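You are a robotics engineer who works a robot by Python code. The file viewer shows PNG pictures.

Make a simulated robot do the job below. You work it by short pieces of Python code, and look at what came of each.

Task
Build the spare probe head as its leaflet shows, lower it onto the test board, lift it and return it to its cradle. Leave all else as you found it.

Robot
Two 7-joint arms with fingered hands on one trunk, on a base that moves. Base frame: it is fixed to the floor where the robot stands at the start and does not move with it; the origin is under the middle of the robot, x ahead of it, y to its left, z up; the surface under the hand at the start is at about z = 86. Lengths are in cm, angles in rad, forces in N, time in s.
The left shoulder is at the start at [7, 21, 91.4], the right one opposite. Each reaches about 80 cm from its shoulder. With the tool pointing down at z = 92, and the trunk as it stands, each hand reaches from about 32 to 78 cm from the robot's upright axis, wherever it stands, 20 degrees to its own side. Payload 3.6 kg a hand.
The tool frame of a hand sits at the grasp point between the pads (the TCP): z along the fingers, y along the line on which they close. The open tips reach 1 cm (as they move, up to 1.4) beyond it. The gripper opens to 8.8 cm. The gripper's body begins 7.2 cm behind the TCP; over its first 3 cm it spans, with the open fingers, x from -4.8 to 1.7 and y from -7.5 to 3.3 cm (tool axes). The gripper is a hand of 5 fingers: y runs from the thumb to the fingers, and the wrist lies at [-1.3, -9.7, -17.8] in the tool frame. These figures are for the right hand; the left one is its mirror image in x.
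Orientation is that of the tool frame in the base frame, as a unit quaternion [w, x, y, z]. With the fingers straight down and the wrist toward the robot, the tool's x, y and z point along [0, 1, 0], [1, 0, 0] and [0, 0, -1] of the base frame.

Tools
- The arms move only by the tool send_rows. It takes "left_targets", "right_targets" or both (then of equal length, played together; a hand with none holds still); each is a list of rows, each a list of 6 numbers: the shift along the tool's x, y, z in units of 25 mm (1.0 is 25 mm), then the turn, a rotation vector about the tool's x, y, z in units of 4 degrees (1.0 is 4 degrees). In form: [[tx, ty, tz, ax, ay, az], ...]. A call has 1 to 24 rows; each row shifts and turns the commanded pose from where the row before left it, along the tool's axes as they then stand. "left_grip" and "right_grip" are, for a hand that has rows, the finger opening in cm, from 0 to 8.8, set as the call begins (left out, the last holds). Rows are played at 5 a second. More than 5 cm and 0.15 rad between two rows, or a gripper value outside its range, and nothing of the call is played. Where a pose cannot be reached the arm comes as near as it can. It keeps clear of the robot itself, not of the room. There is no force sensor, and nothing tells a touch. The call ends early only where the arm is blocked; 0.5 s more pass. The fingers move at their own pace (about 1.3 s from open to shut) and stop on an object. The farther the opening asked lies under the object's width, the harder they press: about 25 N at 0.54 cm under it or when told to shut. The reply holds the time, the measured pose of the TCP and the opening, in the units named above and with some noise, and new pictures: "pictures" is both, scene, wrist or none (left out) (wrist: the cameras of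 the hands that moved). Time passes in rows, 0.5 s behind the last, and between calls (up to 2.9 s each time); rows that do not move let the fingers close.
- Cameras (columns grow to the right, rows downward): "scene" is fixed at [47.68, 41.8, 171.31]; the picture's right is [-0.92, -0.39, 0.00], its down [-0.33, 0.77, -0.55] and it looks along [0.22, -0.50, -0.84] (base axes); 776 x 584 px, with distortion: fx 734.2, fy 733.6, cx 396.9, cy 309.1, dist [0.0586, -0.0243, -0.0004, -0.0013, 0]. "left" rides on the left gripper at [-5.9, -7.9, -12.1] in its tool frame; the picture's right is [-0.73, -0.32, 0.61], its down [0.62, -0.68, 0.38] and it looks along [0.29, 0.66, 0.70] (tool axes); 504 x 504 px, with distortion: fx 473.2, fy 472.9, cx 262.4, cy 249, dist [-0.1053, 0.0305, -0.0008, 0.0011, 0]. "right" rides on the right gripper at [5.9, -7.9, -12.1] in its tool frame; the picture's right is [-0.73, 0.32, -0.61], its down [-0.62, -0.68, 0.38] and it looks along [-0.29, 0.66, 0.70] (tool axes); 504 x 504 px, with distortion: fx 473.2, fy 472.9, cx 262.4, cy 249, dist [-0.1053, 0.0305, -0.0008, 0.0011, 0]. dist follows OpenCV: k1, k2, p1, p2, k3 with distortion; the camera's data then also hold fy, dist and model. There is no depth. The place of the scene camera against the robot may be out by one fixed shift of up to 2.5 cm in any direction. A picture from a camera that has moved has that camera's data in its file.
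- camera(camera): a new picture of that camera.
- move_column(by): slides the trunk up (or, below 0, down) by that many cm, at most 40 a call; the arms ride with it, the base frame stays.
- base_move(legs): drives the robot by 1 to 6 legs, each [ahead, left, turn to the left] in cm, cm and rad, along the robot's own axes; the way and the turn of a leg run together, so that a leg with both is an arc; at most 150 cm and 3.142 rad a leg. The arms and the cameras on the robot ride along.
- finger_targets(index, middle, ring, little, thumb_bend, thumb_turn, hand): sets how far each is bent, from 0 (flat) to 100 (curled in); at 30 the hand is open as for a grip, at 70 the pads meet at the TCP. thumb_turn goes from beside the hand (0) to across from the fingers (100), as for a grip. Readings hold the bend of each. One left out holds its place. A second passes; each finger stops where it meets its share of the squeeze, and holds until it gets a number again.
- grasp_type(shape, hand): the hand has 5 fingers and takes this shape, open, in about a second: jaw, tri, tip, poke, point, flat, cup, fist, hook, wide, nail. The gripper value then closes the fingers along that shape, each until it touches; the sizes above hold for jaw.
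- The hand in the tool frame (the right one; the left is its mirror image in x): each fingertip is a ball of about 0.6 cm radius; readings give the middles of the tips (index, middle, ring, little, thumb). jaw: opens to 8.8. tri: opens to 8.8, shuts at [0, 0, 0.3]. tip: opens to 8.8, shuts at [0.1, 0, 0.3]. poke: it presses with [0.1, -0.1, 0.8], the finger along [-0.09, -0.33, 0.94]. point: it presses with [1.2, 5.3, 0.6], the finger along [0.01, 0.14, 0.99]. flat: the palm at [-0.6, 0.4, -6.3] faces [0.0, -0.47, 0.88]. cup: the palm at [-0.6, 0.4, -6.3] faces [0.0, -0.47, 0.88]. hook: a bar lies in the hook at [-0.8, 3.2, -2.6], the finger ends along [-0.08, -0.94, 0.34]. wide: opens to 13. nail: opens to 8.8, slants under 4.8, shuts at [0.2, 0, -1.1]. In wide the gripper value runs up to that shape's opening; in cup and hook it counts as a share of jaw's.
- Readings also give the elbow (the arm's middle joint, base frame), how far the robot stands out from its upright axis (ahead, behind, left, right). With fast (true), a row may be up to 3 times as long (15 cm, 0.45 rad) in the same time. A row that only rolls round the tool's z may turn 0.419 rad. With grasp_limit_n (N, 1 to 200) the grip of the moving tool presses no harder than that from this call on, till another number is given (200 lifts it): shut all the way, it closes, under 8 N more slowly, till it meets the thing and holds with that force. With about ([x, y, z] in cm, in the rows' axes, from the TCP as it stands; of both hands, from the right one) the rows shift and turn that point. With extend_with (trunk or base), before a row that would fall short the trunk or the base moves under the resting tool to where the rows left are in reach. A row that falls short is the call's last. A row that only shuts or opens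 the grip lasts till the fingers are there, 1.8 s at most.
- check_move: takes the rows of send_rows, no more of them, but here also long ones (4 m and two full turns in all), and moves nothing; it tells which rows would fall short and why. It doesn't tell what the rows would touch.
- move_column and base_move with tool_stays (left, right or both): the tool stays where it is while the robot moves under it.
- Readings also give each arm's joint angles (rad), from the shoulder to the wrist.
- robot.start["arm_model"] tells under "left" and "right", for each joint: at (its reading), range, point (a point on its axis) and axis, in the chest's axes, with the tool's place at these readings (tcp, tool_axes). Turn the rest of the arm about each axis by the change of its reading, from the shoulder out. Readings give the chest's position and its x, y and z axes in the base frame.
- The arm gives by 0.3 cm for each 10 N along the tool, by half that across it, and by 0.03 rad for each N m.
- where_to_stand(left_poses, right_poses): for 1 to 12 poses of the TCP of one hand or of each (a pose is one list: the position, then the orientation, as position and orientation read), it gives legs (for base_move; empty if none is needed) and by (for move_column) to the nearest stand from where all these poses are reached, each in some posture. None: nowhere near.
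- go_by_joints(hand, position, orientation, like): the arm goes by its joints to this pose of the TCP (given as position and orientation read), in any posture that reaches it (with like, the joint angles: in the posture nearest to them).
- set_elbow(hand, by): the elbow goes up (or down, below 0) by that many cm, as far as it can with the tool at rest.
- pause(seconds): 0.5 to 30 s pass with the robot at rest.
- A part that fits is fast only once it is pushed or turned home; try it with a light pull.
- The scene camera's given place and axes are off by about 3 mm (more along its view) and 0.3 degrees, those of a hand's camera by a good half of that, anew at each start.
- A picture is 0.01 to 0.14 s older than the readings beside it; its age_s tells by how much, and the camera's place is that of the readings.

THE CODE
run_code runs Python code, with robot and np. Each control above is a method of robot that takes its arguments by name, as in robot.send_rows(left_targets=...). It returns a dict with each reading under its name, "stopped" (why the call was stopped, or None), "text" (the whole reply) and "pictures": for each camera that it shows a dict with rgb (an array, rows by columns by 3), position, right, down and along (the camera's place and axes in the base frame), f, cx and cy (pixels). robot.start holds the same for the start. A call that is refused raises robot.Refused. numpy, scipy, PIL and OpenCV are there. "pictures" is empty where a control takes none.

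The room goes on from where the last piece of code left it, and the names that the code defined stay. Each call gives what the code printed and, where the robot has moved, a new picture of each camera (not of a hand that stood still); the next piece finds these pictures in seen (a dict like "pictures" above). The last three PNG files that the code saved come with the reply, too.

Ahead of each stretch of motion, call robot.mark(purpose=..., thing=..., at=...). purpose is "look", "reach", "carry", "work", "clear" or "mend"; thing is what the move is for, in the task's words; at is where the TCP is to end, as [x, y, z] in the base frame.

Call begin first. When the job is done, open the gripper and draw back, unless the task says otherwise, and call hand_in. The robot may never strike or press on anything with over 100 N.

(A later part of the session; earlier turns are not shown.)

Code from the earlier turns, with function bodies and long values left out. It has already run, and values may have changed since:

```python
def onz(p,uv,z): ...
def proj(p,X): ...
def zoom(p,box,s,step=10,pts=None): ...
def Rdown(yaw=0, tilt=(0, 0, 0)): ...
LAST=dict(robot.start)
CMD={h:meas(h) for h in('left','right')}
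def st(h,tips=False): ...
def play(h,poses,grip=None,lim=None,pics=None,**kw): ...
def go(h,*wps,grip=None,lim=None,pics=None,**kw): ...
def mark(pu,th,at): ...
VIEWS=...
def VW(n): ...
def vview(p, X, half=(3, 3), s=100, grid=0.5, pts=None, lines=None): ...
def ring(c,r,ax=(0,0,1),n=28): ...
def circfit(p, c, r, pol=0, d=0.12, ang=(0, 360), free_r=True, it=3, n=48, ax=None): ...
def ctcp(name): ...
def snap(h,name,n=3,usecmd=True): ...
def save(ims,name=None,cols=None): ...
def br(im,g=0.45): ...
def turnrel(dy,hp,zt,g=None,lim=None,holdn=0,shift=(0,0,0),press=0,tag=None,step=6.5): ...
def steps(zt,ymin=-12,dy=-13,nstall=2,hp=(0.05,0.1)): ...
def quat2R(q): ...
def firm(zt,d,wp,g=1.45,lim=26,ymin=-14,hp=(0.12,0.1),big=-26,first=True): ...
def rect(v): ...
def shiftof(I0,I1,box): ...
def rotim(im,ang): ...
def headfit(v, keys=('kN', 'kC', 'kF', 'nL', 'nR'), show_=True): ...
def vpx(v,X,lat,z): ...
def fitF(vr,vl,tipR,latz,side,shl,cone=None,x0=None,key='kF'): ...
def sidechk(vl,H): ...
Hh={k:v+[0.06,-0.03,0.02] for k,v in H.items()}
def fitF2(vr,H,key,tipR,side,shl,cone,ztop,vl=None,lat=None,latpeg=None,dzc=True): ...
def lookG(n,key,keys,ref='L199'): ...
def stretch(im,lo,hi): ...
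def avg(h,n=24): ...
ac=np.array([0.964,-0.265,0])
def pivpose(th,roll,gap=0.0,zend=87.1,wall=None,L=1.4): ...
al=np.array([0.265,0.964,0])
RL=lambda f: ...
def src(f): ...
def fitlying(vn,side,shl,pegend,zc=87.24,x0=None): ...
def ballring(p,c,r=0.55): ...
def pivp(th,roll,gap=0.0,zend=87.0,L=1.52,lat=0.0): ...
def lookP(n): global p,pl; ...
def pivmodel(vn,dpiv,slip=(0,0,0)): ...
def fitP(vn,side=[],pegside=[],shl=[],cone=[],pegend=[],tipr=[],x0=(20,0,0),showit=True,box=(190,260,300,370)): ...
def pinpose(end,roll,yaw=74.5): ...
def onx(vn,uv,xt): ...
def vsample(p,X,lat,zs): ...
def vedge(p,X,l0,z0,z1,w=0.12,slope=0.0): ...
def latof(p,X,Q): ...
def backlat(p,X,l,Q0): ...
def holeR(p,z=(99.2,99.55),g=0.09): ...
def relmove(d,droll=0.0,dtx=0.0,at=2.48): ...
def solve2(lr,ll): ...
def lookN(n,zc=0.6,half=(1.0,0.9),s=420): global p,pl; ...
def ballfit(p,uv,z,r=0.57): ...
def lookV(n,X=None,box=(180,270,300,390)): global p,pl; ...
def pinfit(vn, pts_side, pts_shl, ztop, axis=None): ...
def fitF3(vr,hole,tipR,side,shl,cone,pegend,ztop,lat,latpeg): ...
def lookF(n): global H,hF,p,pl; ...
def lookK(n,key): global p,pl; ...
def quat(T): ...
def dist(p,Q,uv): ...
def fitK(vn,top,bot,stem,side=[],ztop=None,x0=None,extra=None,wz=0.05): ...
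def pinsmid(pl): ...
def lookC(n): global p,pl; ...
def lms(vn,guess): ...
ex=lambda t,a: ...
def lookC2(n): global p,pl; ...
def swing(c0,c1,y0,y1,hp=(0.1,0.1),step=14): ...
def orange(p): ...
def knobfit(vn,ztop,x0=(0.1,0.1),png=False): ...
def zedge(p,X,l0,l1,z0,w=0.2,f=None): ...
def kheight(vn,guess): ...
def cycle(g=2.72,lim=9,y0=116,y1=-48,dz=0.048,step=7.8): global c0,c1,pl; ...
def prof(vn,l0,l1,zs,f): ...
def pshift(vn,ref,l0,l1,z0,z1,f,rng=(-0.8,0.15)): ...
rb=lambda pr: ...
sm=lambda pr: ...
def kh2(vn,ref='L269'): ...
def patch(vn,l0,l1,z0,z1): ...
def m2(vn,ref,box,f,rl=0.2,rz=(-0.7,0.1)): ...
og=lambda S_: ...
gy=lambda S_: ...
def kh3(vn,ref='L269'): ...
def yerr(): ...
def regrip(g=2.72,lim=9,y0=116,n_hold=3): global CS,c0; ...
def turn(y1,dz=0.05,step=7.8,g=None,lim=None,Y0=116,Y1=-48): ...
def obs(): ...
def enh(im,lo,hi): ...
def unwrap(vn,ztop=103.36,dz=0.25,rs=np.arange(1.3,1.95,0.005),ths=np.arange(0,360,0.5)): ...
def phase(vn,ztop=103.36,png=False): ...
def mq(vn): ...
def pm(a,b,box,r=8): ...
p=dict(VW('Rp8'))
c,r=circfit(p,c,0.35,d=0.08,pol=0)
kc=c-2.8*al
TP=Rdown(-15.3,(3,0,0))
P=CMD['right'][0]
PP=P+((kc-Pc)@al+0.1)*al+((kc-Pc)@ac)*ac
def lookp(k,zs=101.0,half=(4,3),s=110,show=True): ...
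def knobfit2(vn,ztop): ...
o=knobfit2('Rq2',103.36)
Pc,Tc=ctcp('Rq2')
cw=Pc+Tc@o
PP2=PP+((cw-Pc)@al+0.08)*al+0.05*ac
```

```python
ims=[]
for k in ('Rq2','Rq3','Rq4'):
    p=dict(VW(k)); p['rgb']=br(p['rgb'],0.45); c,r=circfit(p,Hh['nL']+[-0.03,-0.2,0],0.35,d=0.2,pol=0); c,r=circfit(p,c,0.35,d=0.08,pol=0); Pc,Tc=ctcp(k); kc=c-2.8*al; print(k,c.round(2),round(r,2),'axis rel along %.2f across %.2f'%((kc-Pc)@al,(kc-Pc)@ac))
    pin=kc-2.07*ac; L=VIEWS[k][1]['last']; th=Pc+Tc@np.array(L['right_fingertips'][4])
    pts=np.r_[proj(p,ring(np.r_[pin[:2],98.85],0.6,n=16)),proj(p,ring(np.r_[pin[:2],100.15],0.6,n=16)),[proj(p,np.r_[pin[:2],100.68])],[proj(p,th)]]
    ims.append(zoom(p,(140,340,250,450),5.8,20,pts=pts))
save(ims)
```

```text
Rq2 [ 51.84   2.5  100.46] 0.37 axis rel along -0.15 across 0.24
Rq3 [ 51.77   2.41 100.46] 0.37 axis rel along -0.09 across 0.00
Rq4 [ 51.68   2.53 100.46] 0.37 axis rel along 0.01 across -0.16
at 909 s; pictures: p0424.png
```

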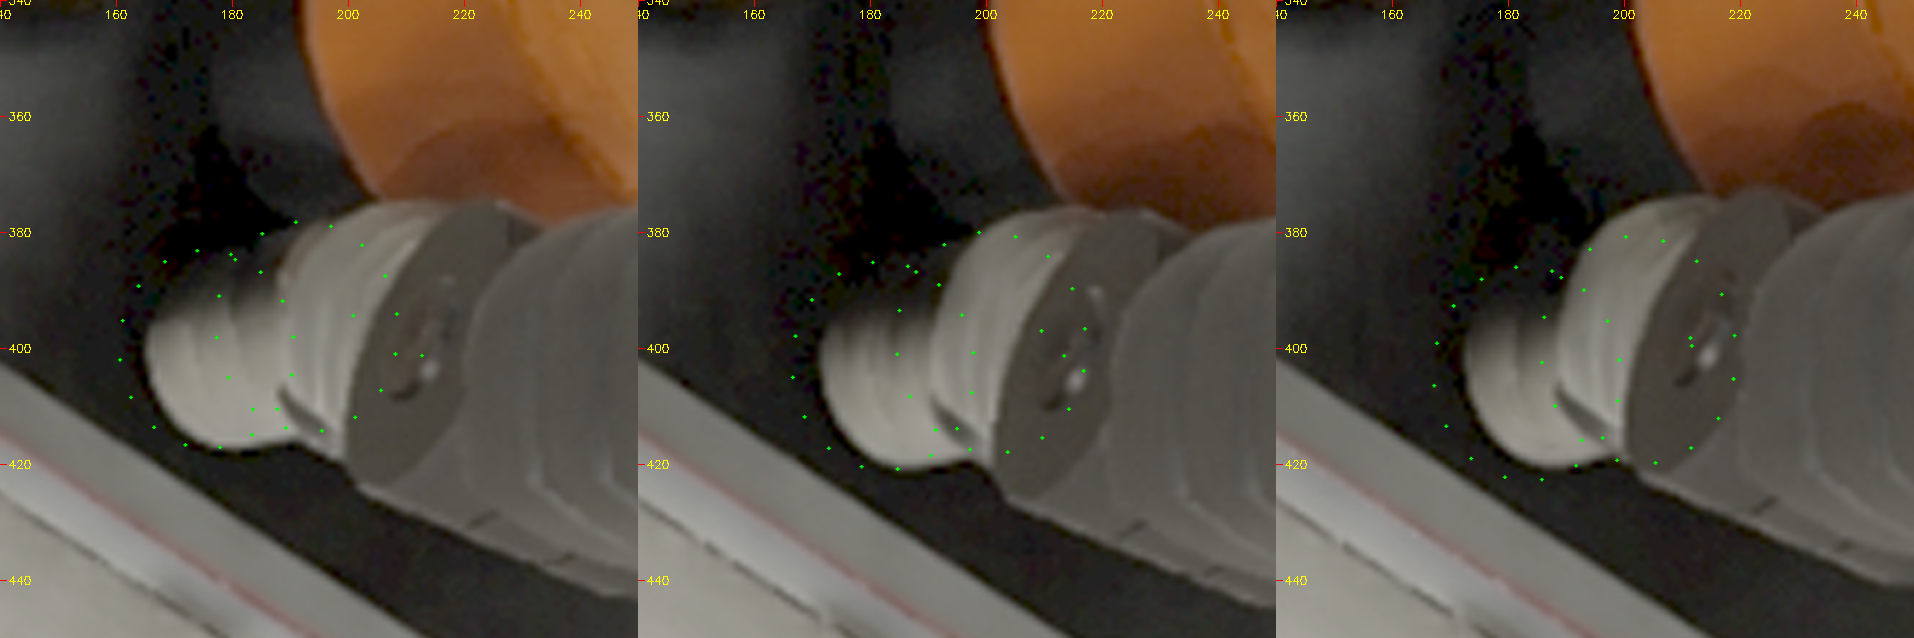

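```python
TP9=Rdown(-15.3+9,(3,0,0)); PP3=PP2-0.08*ac
mark('mend','steel fittings, press home again',PP3+[0,0,-1.6])
play('right',[(PP2+[0,0,-1.2],TP),(PP2+[0,0,-0.5],TP),(PP3+[0,0,0.1],Rdown(-12,(3,0,0))),(PP3+[0,0,0.5],Rdown(-8,(3,0,0))),(PP3+[0,0,0.6],TP9)],grip=3.35,lim=30)
im=lookp('q5',zs=100.6,show=False)
k='Rq5'; p=dict(VW(k)); p['rgb']=br(p['rgb'],0.45); c,r=circfit(p,Hh['nL']+[-0.03,-0.2,0],0.35,d=0.2,pol=0); c,r=circfit(p,c,0.35,d=0.08,pol=0); Pc,Tc=ctcp(k); kc=c-2.8*al; print(k,c.round(2),round(r,2),'axis rel along %.2f across %.2f'%((kc-Pc)@al,(kc-Pc)@ac), knobfit(k,103.36))
pin=kc-2.07*ac; th=Pc+Tc@np.array(LAST['right_fingertips'][4])
pts=np.r_[proj(p,ring(np.r_[pin[:2],98.85],0.6,n=16)),proj(p,ring(np.r_[pin[:2],100.15],0.6,n=16)),[proj(p,np.r_[pin[:2],100.68])],[proj(p,th)]]
save([im,zoom(p,(130,330,240,440),6,20,pts=pts)])
snap('scene','Sq5',16); save([br(zoom(VW('Sq5'),(455,320,555,410),10,10),0.6)])
```

```text
right t 910.2 p [ 51.04  -0.13 102.83] yaw -6.2 err [ 0.075  0.04  -0.02 ] rot [-0.24  0.02  0.14] w 3.39 q [2.525, 0.271, -2.044, 2.037, 1.749, -1.157, 1.728] cz 107.54
  tips [[0.52, 2.31, 0.34], [-0.89, 2.29, 0.44], [-2.29, 2.39, 0.05], [-3.6, 2.48, -1.0], [0.03, -2.31, 0.17]] bend [54.0, 54.0, 54.0, 55.0, 53.0, 100.0]
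Rq5 [ 51.81   2.51 100.46] 0.37 axis rel along -0.03 across 0.09 (array([-0.076, -0.015, -0.525]), 28, 0.38)
at 910 s; pictures: scene, right, p0425.png, p0426.png
```

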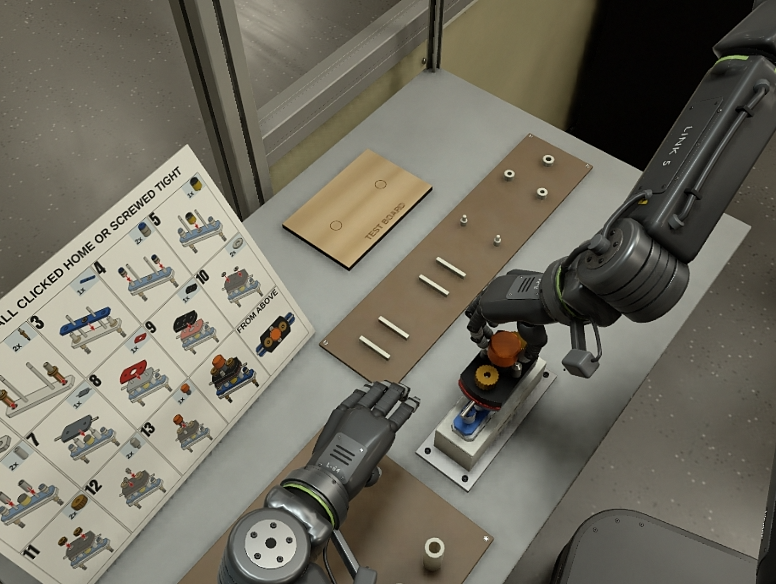

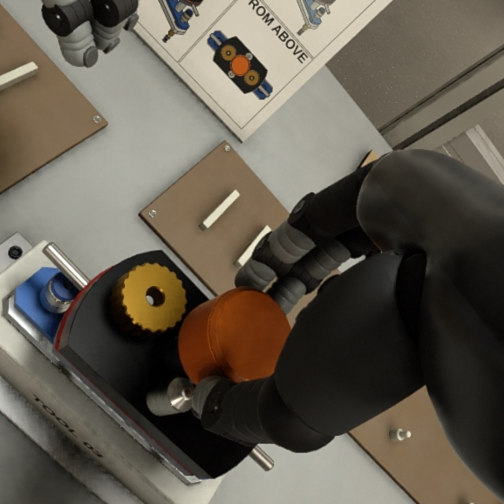

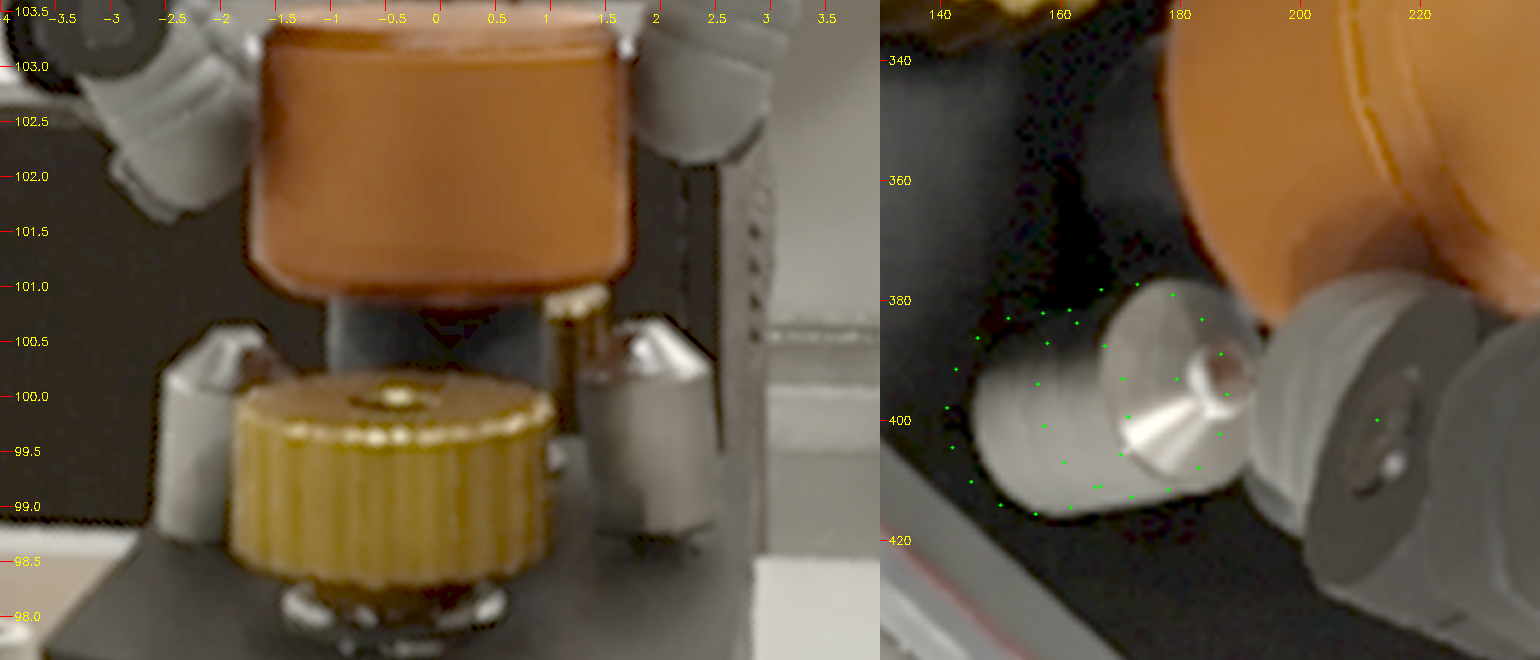

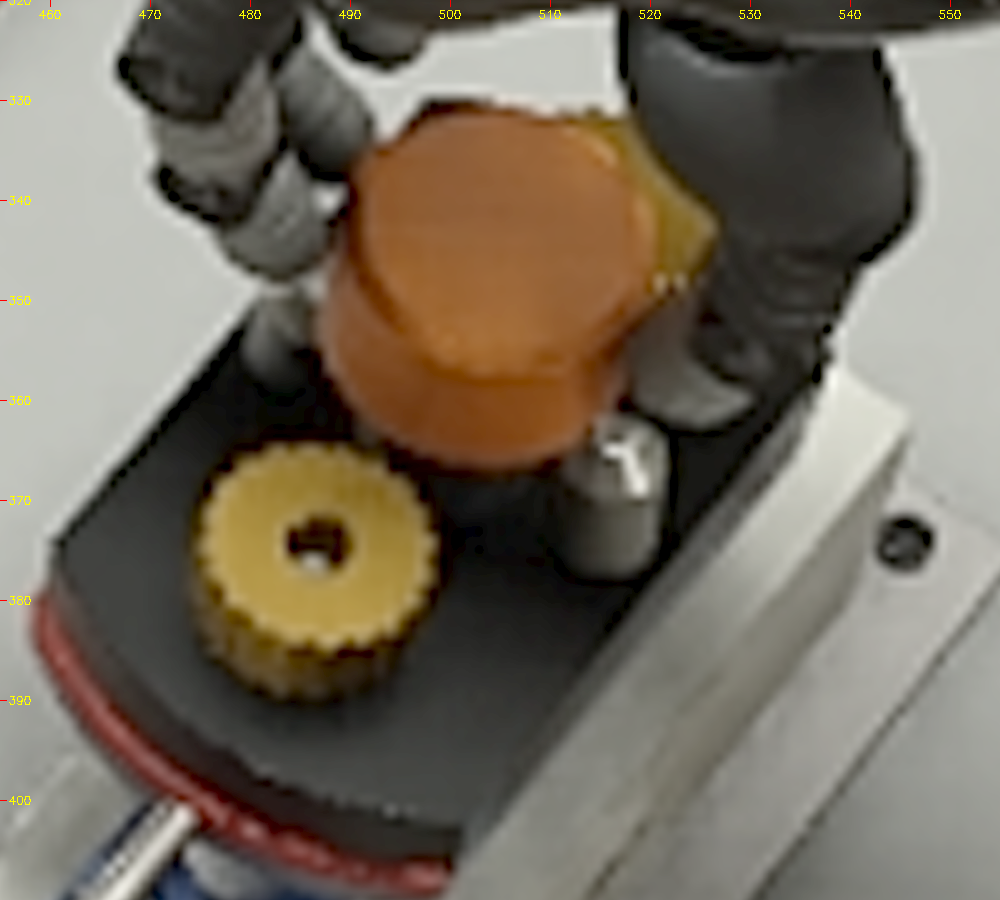

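```python
p=VW('Rq5'); a=onz(p,(186.5,392.5),100.62); print('apex rel axis: along %.2f across %.2f'%((a-kc)@al,(a-kc)@ac)); 
for nm,i in (('index',0),('middle',1),('thumb',4)):
    t=Pc+Tc@np.array(LAST['right_fingertips'][i]); print(nm,'along %.2f across %.2f z %.2f'%((t-kc)@al,(t-kc)@ac,t[2]))
# same measure on the clicked pin, for reference
p0=dict(VW('Rp2')); p0['rgb']=br(p0['rgb'],0.45); c,r=circfit(p0,Hh['nL']+[-0.03,-0.1,0],0.35,d=0.2,pol=0); c,r=circfit(p0,c,0.35,d=0.08,pol=0); k0=c-2.8*al
save([zoom(p0,(130,350,230,440),7,20,pts=[proj(p0,np.r_[(k0-2.07*ac)[:2],100.45])])])
```

```text
apex rel axis: along -0.21 across -1.85
index along 0.91 across 2.09 z 102.37
middle along -0.49 across 2.28 z 102.28
thumb along -0.31 across -2.38 z 102.79
at 910 s; pictures: p0427.png
```

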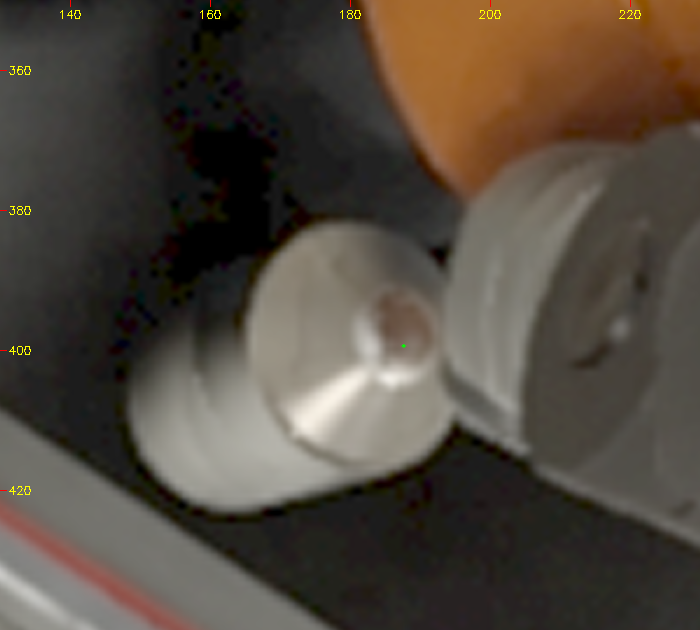

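```python
TP9=Rdown(-15.3+9,(1.5,0,0)); PP3b=PP3+0.05*ac
play('right',[(PP3b+[0,0,z],TP9) for z in (0.35,-0.1,-0.55,-0.9,-1.15,-1.35)],grip=2.95,lim=30)
im1=lookp('q6',zs=100.3,show=False)
play('right',[(PP3b-0.1*t*ac+[0,0,-1.35-0.65*t],Rdown(-15.3+9-7*t,(1.5,0,0))) for t in (0.15,0.35,0.55,0.75,0.9,1)],grip=3.3,lim=30)
im2=lookp('q7',zs=100.3,show=False); save([im1,im2])
```

```text
right t 911.6 p [ 51.15  -0.24 101.28] yaw -6.3 err [ 0.136 -0.057  0.38 ] rot [ 0.07 -0.21 -0.02] w 2.93 q [2.512, 0.257, -2.07, 2.077, 1.672, -1.127, 1.805] cz 107.53
  tips [[0.54, 2.03, 0.45], [-0.93, 1.96, 0.31], [-2.32, 2.11, 0.06], [-3.61, 2.18, -0.94], [-0.02, -2.32, 0.2]] bend [57.0, 57.0, 57.0, 57.0, 56.0, 100.0]
right t 913.4 p [ 50.99  -0.25 100.72] yaw -12.9 err [ 0.073 -0.094  0.47 ] rot [ 0.15 -0.05  0.38] w 3.62 q [2.527, 0.204, -2.087, 2.058, 1.714, -1.159, 1.908] cz 107.54
  tips [[0.5, 2.3, 0.29], [-0.91, 2.51, 0.44], [-2.39, 2.32, 0.04], [-3.59, 2.39, -0.94], [0.02, -2.35, 0.33]] bend [54.0, 52.0, 55.0, 55.0, 54.0, 100.0]
at 913 s; pictures: scene, right, p0428.png
```

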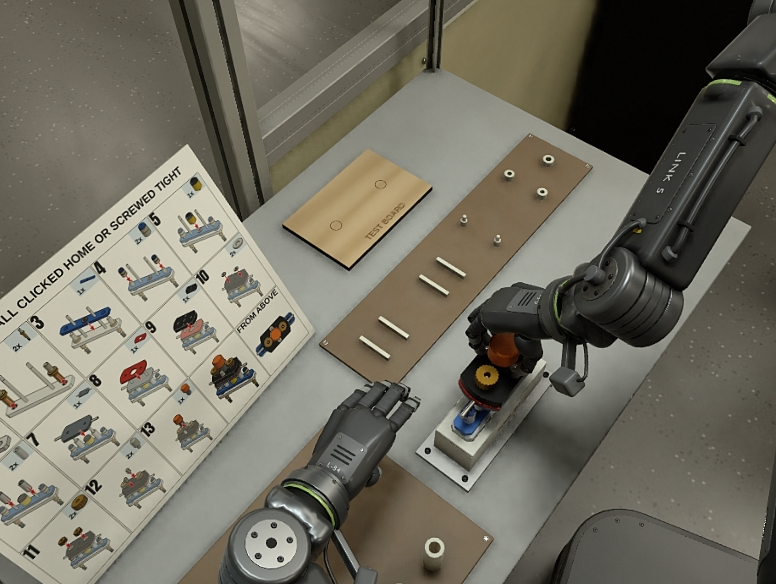

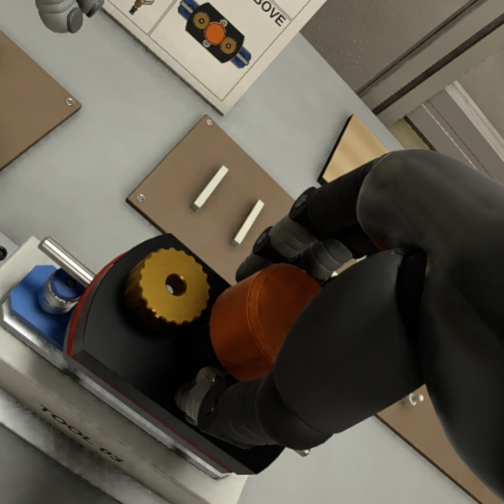

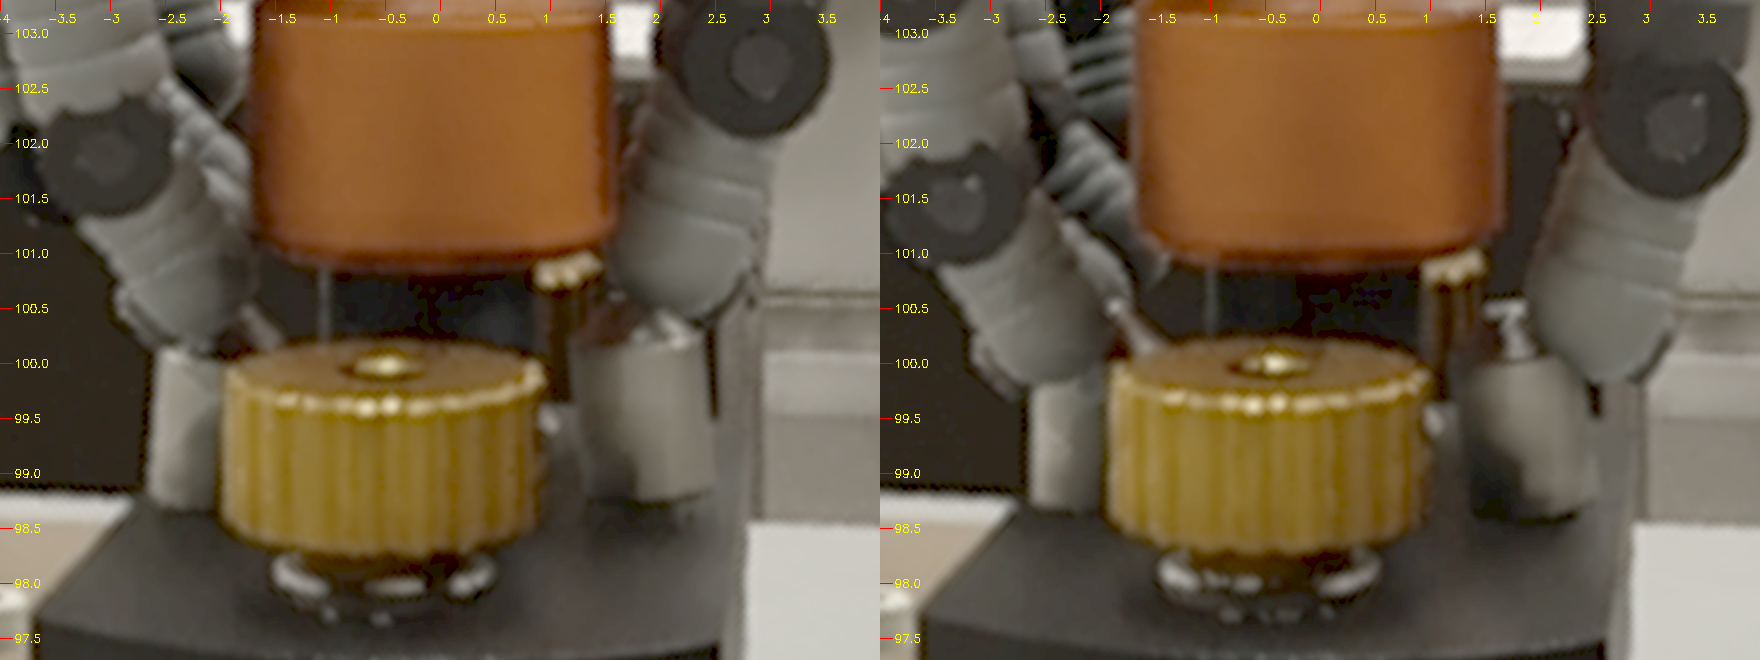

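```python
Pq,Tq=CMD['right']; TP0=Rdown(-15.3+2,(1.5,0,0))
mark('mend','steel fittings, press home again',PP3+[0,0,0.5])
play('right',[(Pq+(PP3+[0,0,0.5]-Pq)*t,TP0) for t in (0.15,0.45,0.75,0.95,1)],grip=3.5,lim=30)
im=lookp('q8',zs=100.3,show=False)
def nearpin(k,uv=None,z=100.48):
    p=dict(VW(k)); p['rgb']=br(p['rgb'],0.45); c,r=circfit(p,Hh['nL']+[-0.03,-0.2,0],0.35,d=0.2,pol=0); c,r=circfit(p,c,0.35,d=0.08,pol=0); Pc,Tc=ctcp(k); kc=c-2.8*al; print(k,'axis rel along %.2f across %.2f'%((kc-Pc)@al,(kc-Pc)@ac))
    pin=kc-2.02*ac; p=VW(k)
    if uv is not None: a=onz(p,uv,z); print('apex rel axis: along %.2f across %.2f'%((a-kc)@al,(a-kc)@ac))
    pts=np.r_[proj(p,ring(np.r_[pin[:2],98.62],0.6,n=16)),[proj(p,np.r_[pin[:2],100.45])]]
    return zoom(p,(130,340,240,450),6,20,pts=pts),kc
z,kc=nearpin('Rq8'); save([im,z])
```

```text
right t 914.8 p [ 51.05  -0.27 102.66] yaw -12.9 err [ 0.085 -0.1   -0.09 ] rot [-0.01 -0.03  0.39] w 3.44 q [2.545, 0.225, -2.059, 2.028, 1.758, -1.196, 1.852] cz 107.36
  tips [[0.4, 2.36, 0.32], [-0.95, 2.3, 0.29], [-2.37, 2.39, -0.02], [-3.49, 2.49, -0.97], [0.02, -2.35, 0.33]] bend [55.0, 55.0, 54.0, 54.0, 54.0, 100.0]
Rq8 axis rel along -0.04 across 0.01
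at 915 s; pictures: scene, right, p0429.png
```

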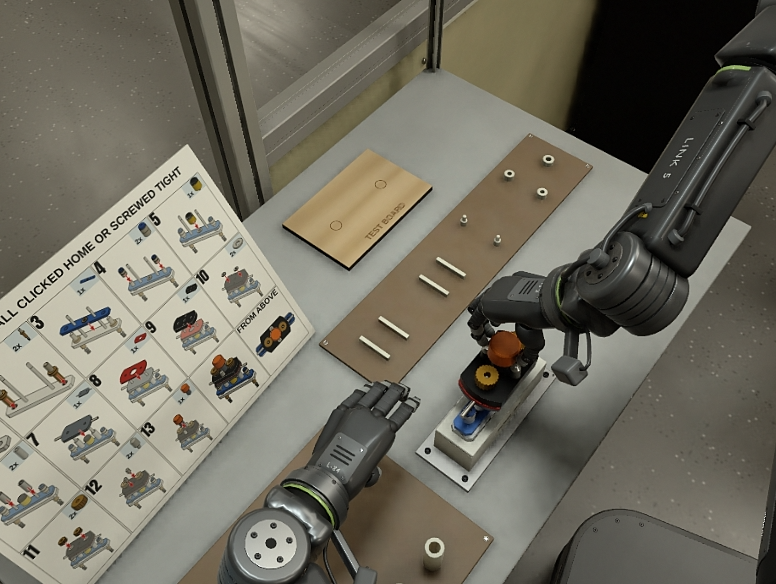

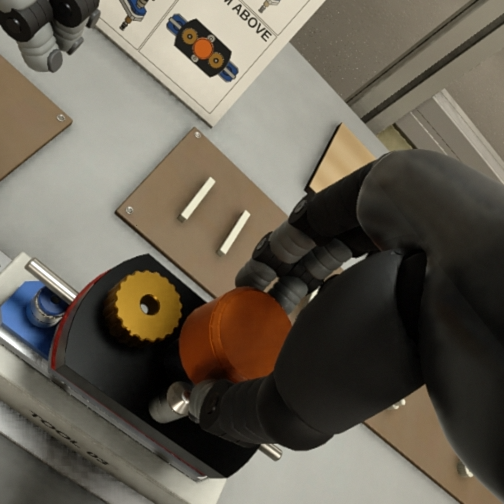

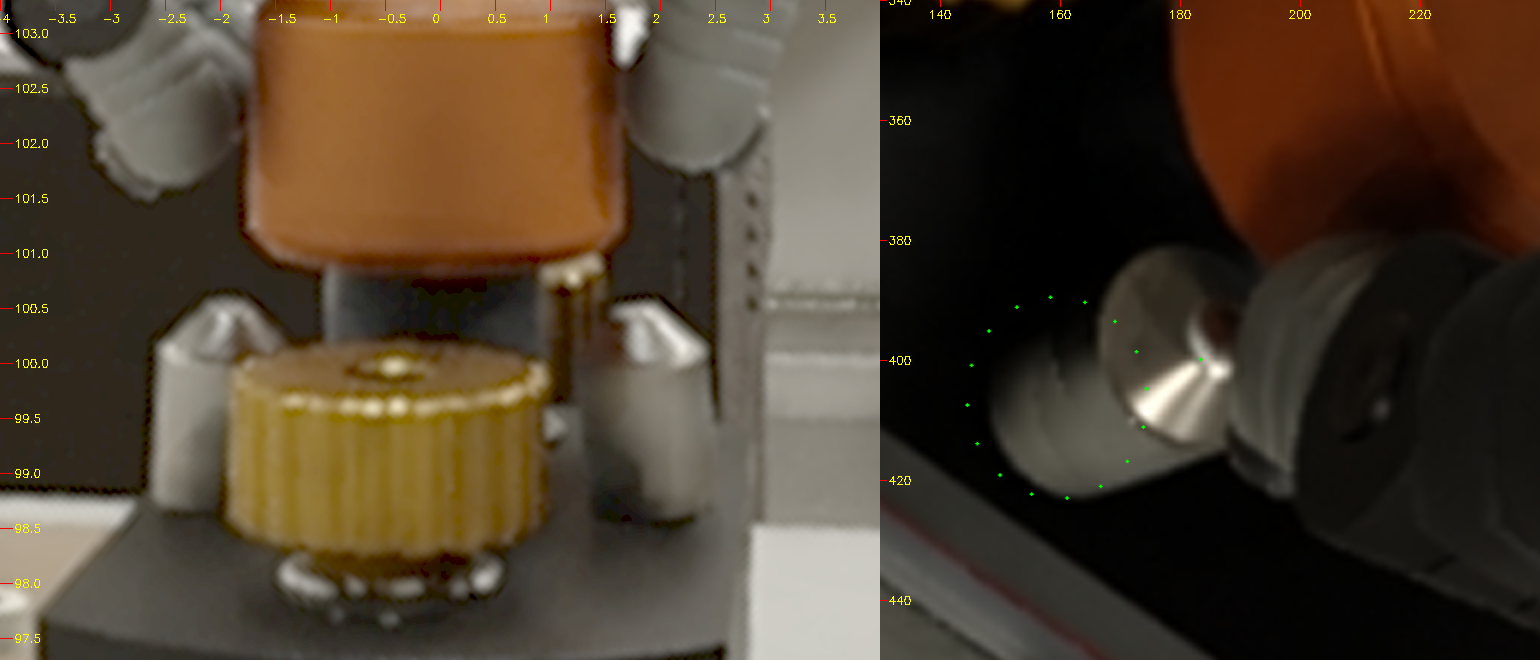

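```python
TP4=Rdown(-15.3+3.5,(1.5,0,0))
mark('mend','steel fittings, press home again',PP3+[0,0,-1.8])
play('right',[(PP3+[0,0,z],TP4) for z in (0.3,-0.05,-0.4,-0.55)],grip=3.3,lim=30)
play('right',[(PP3+[0,0,z],TP4) for z in (-0.55,-0.55,-0.6,-0.75,-0.95,-1.15,-1.3,-1.4)],grip=2.35,lim=30)
im1=lookp('q9',zs=100.3)
```

```text
right t 918.2 p [ 50.86  -0.02 101.15] yaw -11.9 err [-0.105  0.15   0.3  ] rot [-0.05  0.22 -0.06] w 2.62 q [2.519, 0.218, -2.072, 2.054, 1.716, -1.169, 1.88] cz 107.42
  tips [[0.5, 1.77, 0.31], [-0.85, 1.88, 0.23], [-2.3, 1.36, -0.04], [-3.61, 1.44, -1.02], [0.03, -1.9, 0.22]] bend [59.0, 59.0, 63.0, 63.0, 58.0, 100.0]
at 918 s; pictures: scene, right, p0430.png
```

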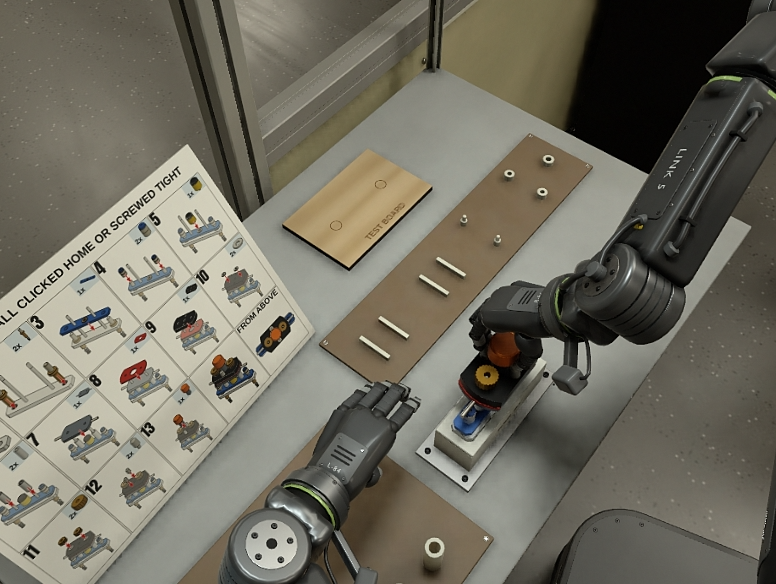

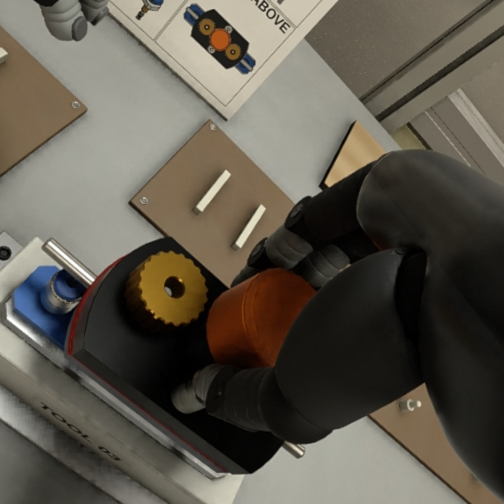

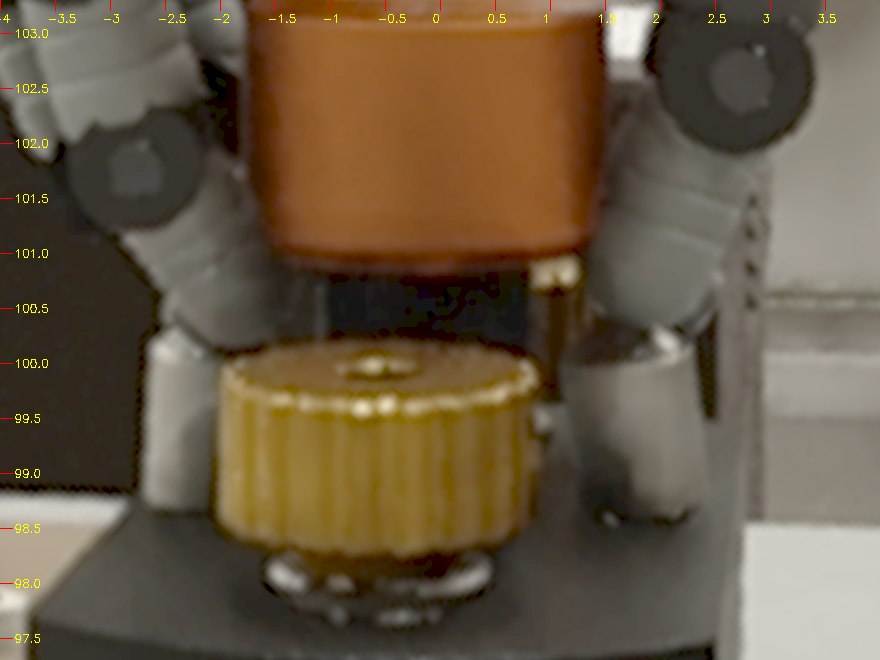

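```python
play('right',[(PP3-0.2*t*ac+[0,0,-1.4-0.75*t],TP4) for t in (0.15,0.4,0.65,0.88,1)])
im1=lookp('q10',zs=100.3)
```

```text
right t 919.7 p [ 50.68  -0.15 101.18] yaw -11.6 err [-0.093 -0.033  1.08 ] rot [-0.23  0.07  0.2 ] w 2.42 q [2.525, 0.213, -2.082, 2.056, 1.714, -1.157, 1.881] cz 107.49
  tips [[0.5, 1.77, 0.31], [-0.97, 1.78, 0.36], [-2.38, 1.26, -0.09], [-3.61, 1.44, -1.02], [0.06, -1.78, 0.2]] bend [59.0, 59.0, 64.0, 64.0, 58.0, 100.0]
at 920 s; pictures: scene, p0431.png
```

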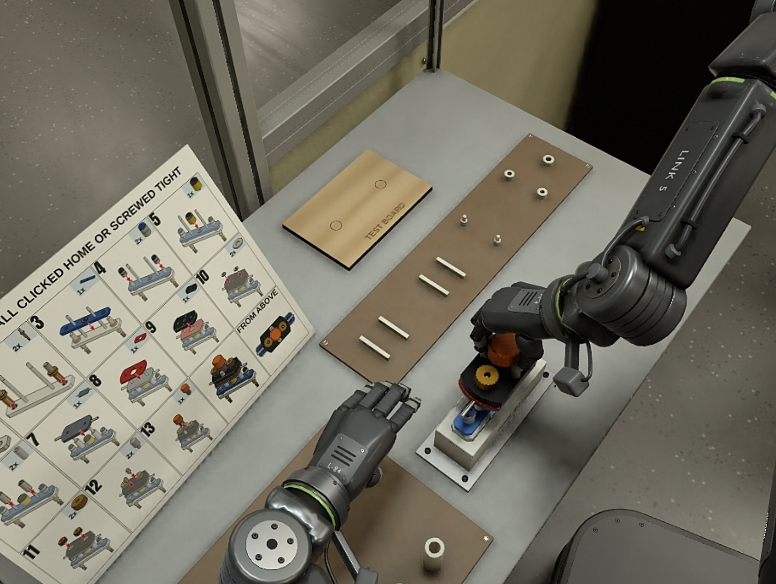

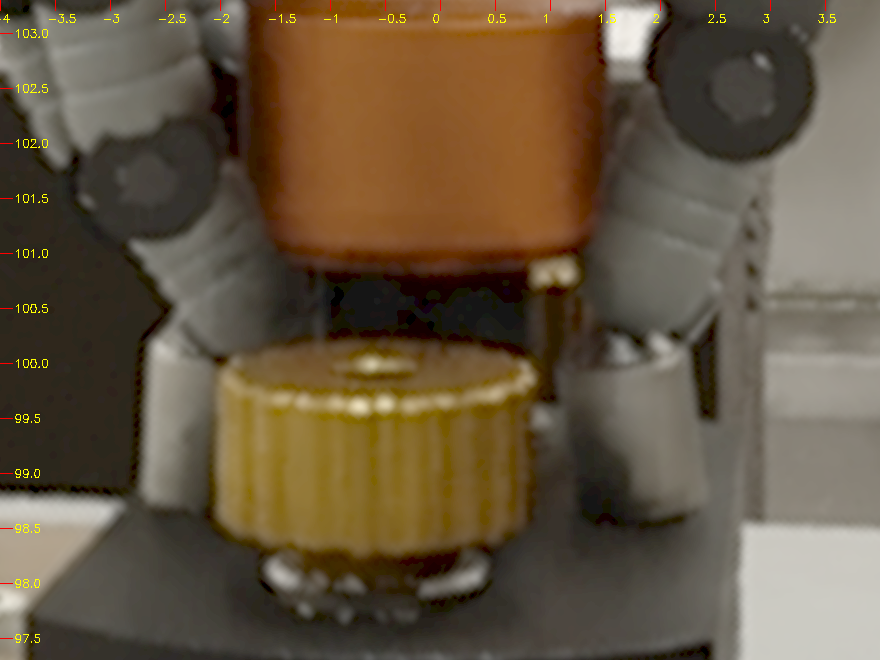

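```python
Pq,Tq=CMD['right']
play('right',[(Pq-0.05*t*ac+[0,0,-0.1*t],Tq) for t in (0.3,0.7,1,1)],grip=2.68,lim=30)
im1=lookp('q11',zs=100.3)
```

```text
right t 921.1 p [ 50.75  -0.08 100.92] yaw -11.9 err [0.026 0.023 0.92 ] rot [-0.07  0.06 -0.06] w 2.77 q [2.522, 0.208, -2.08, 2.056, 1.716, -1.159, 1.888] cz 107.5
  tips [[0.53, 1.91, 0.33], [-0.94, 1.9, 0.3], [-2.32, 1.95, -0.02], [-3.51, 2.01, -1.03], [0.02, -1.98, 0.19]] bend [59.0, 59.0, 58.0, 59.0, 57.0, 100.0]
at 921 s; pictures: scene, right, p0432.png
```

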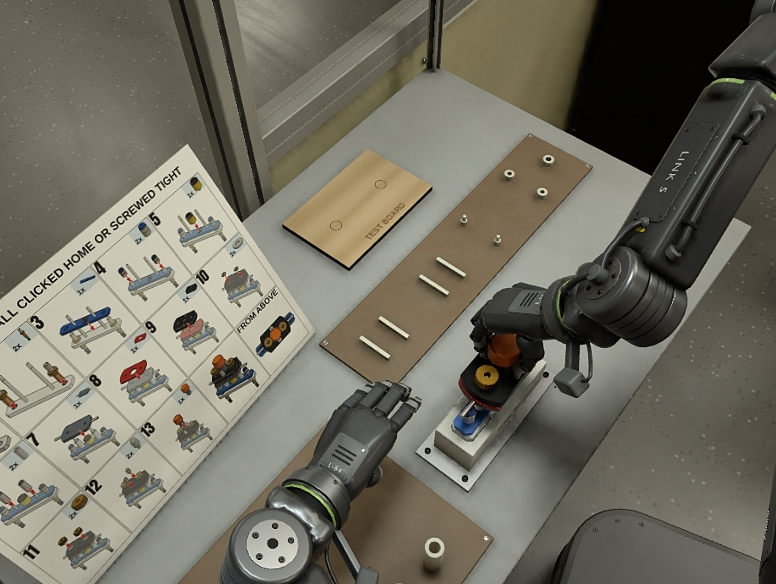

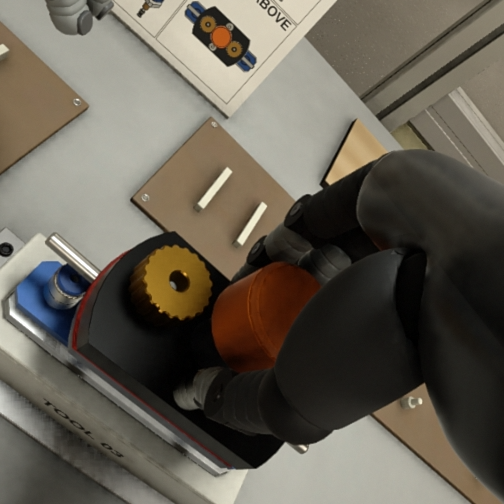

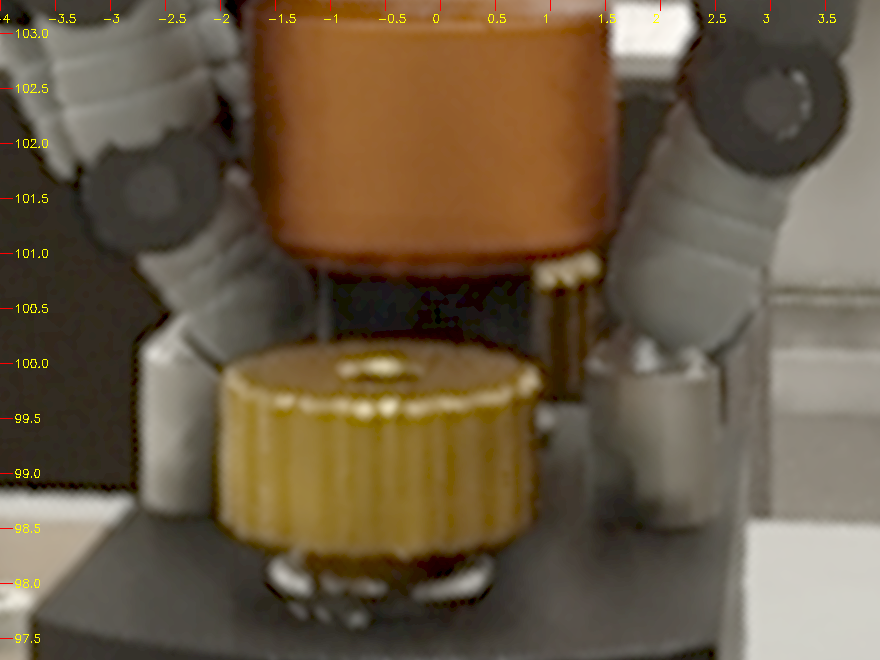

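```python
Pq,Tq=CMD['right']; print(Pq-PP3)
play('right',[(Pq+0.08*t*ac+[0,0,-0.45*t],Tq) for t in (0.3,0.7,1)])
im1=lookp('q12',zs=100.3,show=False)
Pq2=CMD['right'][0]; PH=PP3+0.02*ac+[0,0,-1.15]
play('right',[(Pq2+(PH-Pq2)*t,Tq) for t in (0.2,0.5,0.8,1)])
im2=lookp('q13',zs=100.3,show=False); save([im1,im2])
```

```text
[-0.241  0.066 -2.25 ]
right t 922.3 p [ 50.8   -0.08 100.91] yaw -12.0 err [-0.001  0.045  1.36 ] rot [ 0.06 -0.28 -0.22] w 2.71 q [2.52, 0.208, -2.084, 2.058, 1.705, -1.155, 1.895] cz 107.5
  tips [[0.41, 1.78, 0.32], [-0.99, 1.79, 0.31], [-2.33, 2.03, 0.0], [-3.53, 2.06, -1.01], [-0.03, -2.09, 0.32]] bend [59.0, 59.0, 57.0, 58.0, 57.0, 100.0]
right t 923.7 p [ 51.08  -0.13 101.3 ] yaw -11.9 err [0.095 0.045 0.2  ] rot [-0.13  0.3  -0.13] w 2.45 q [2.522, 0.22, -2.075, 2.051, 1.719, -1.166, 1.871] cz 107.4
  tips [[0.4, 2.19, 0.46], [-0.86, 2.14, 0.38], [-2.33, 2.03, 0.0], [-3.53, 2.06, -1.01], [0.01, -1.91, 0.25]] bend [56.0, 56.0, 57.0, 58.0, 59.0, 100.0]
at 924 s; pictures: scene, right, p0433.png
```

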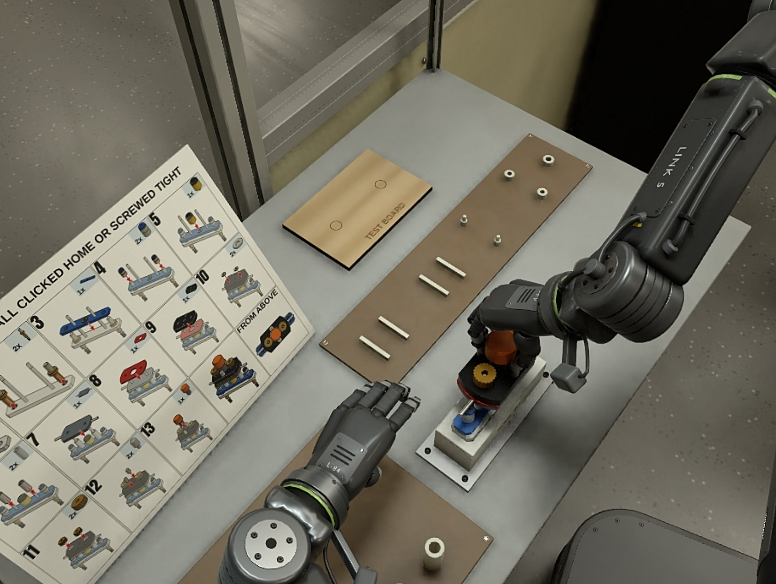

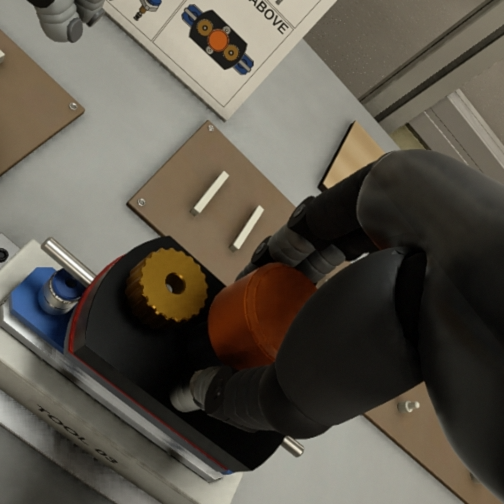

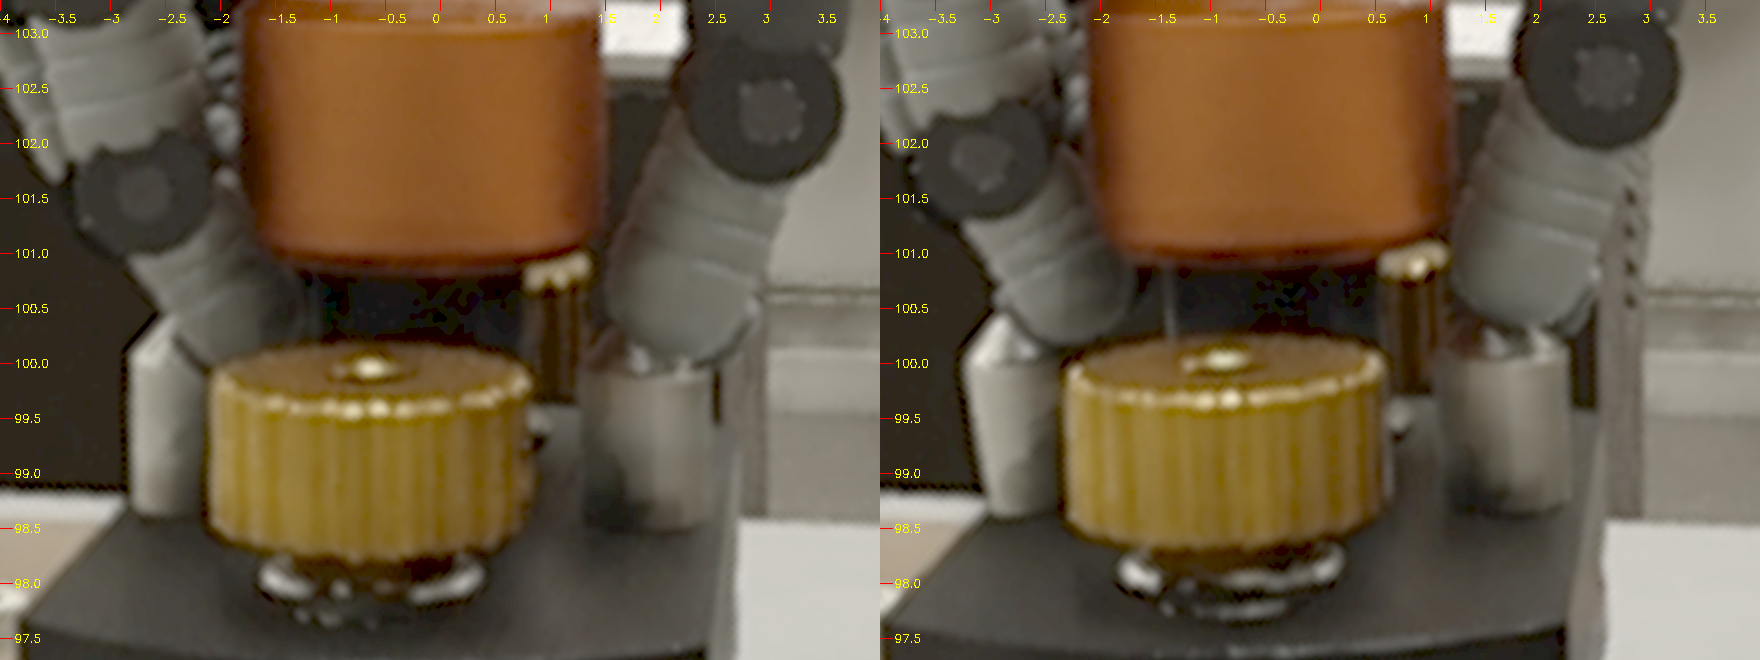

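```python
Pq,Tq=CMD['right']
play('right',[(PP3-0.12*ac+[0,0,-0.85],Tq),(PP3-0.2*ac+[0,0,-0.55],Tq)])
play('right',[(PP3-0.12*ac+[0,0,-0.45],Tq),(PP3-0.05*ac+[0,0,-0.1],Tq),(PP3+[0,0,0.4],Tq),(PP3+[0,0,0.6],Tq)],grip=3.7,lim=30)
im=lookp('q14',zs=100.3,show=False); z,kc=nearpin('Rq14'); Xv=Hh['kC'].copy(); Xv[2]=99.8
save([br(vview(VW(k),Xv,(3.2,1.9),150,0.5),0.45) for k in ('Lp0','Lq14')]); save([br(z,0.5)])
```

```text
right t 925.9 p [ 51.16  -0.17 102.81] yaw -11.9 err [ 0.195 -0.    -0.04 ] rot [-0.05  0.22 -0.13] w 3.75 q [2.539, 0.234, -2.053, 2.03, 1.751, -1.196, 1.833] cz 107.4
  tips [[0.5, 2.4, 0.3], [-0.93, 2.39, 0.26], [-2.32, 2.54, 0.07], [-3.57, 2.65, -1.0], [-0.01, -2.47, 0.15]] bend [53.0, 53.0, 53.0, 53.0, 51.0, 100.0]
Rq14 axis rel along -0.05 across 0.05
at 926 s; pictures: scene, right, p0434.png, p0435.png
```

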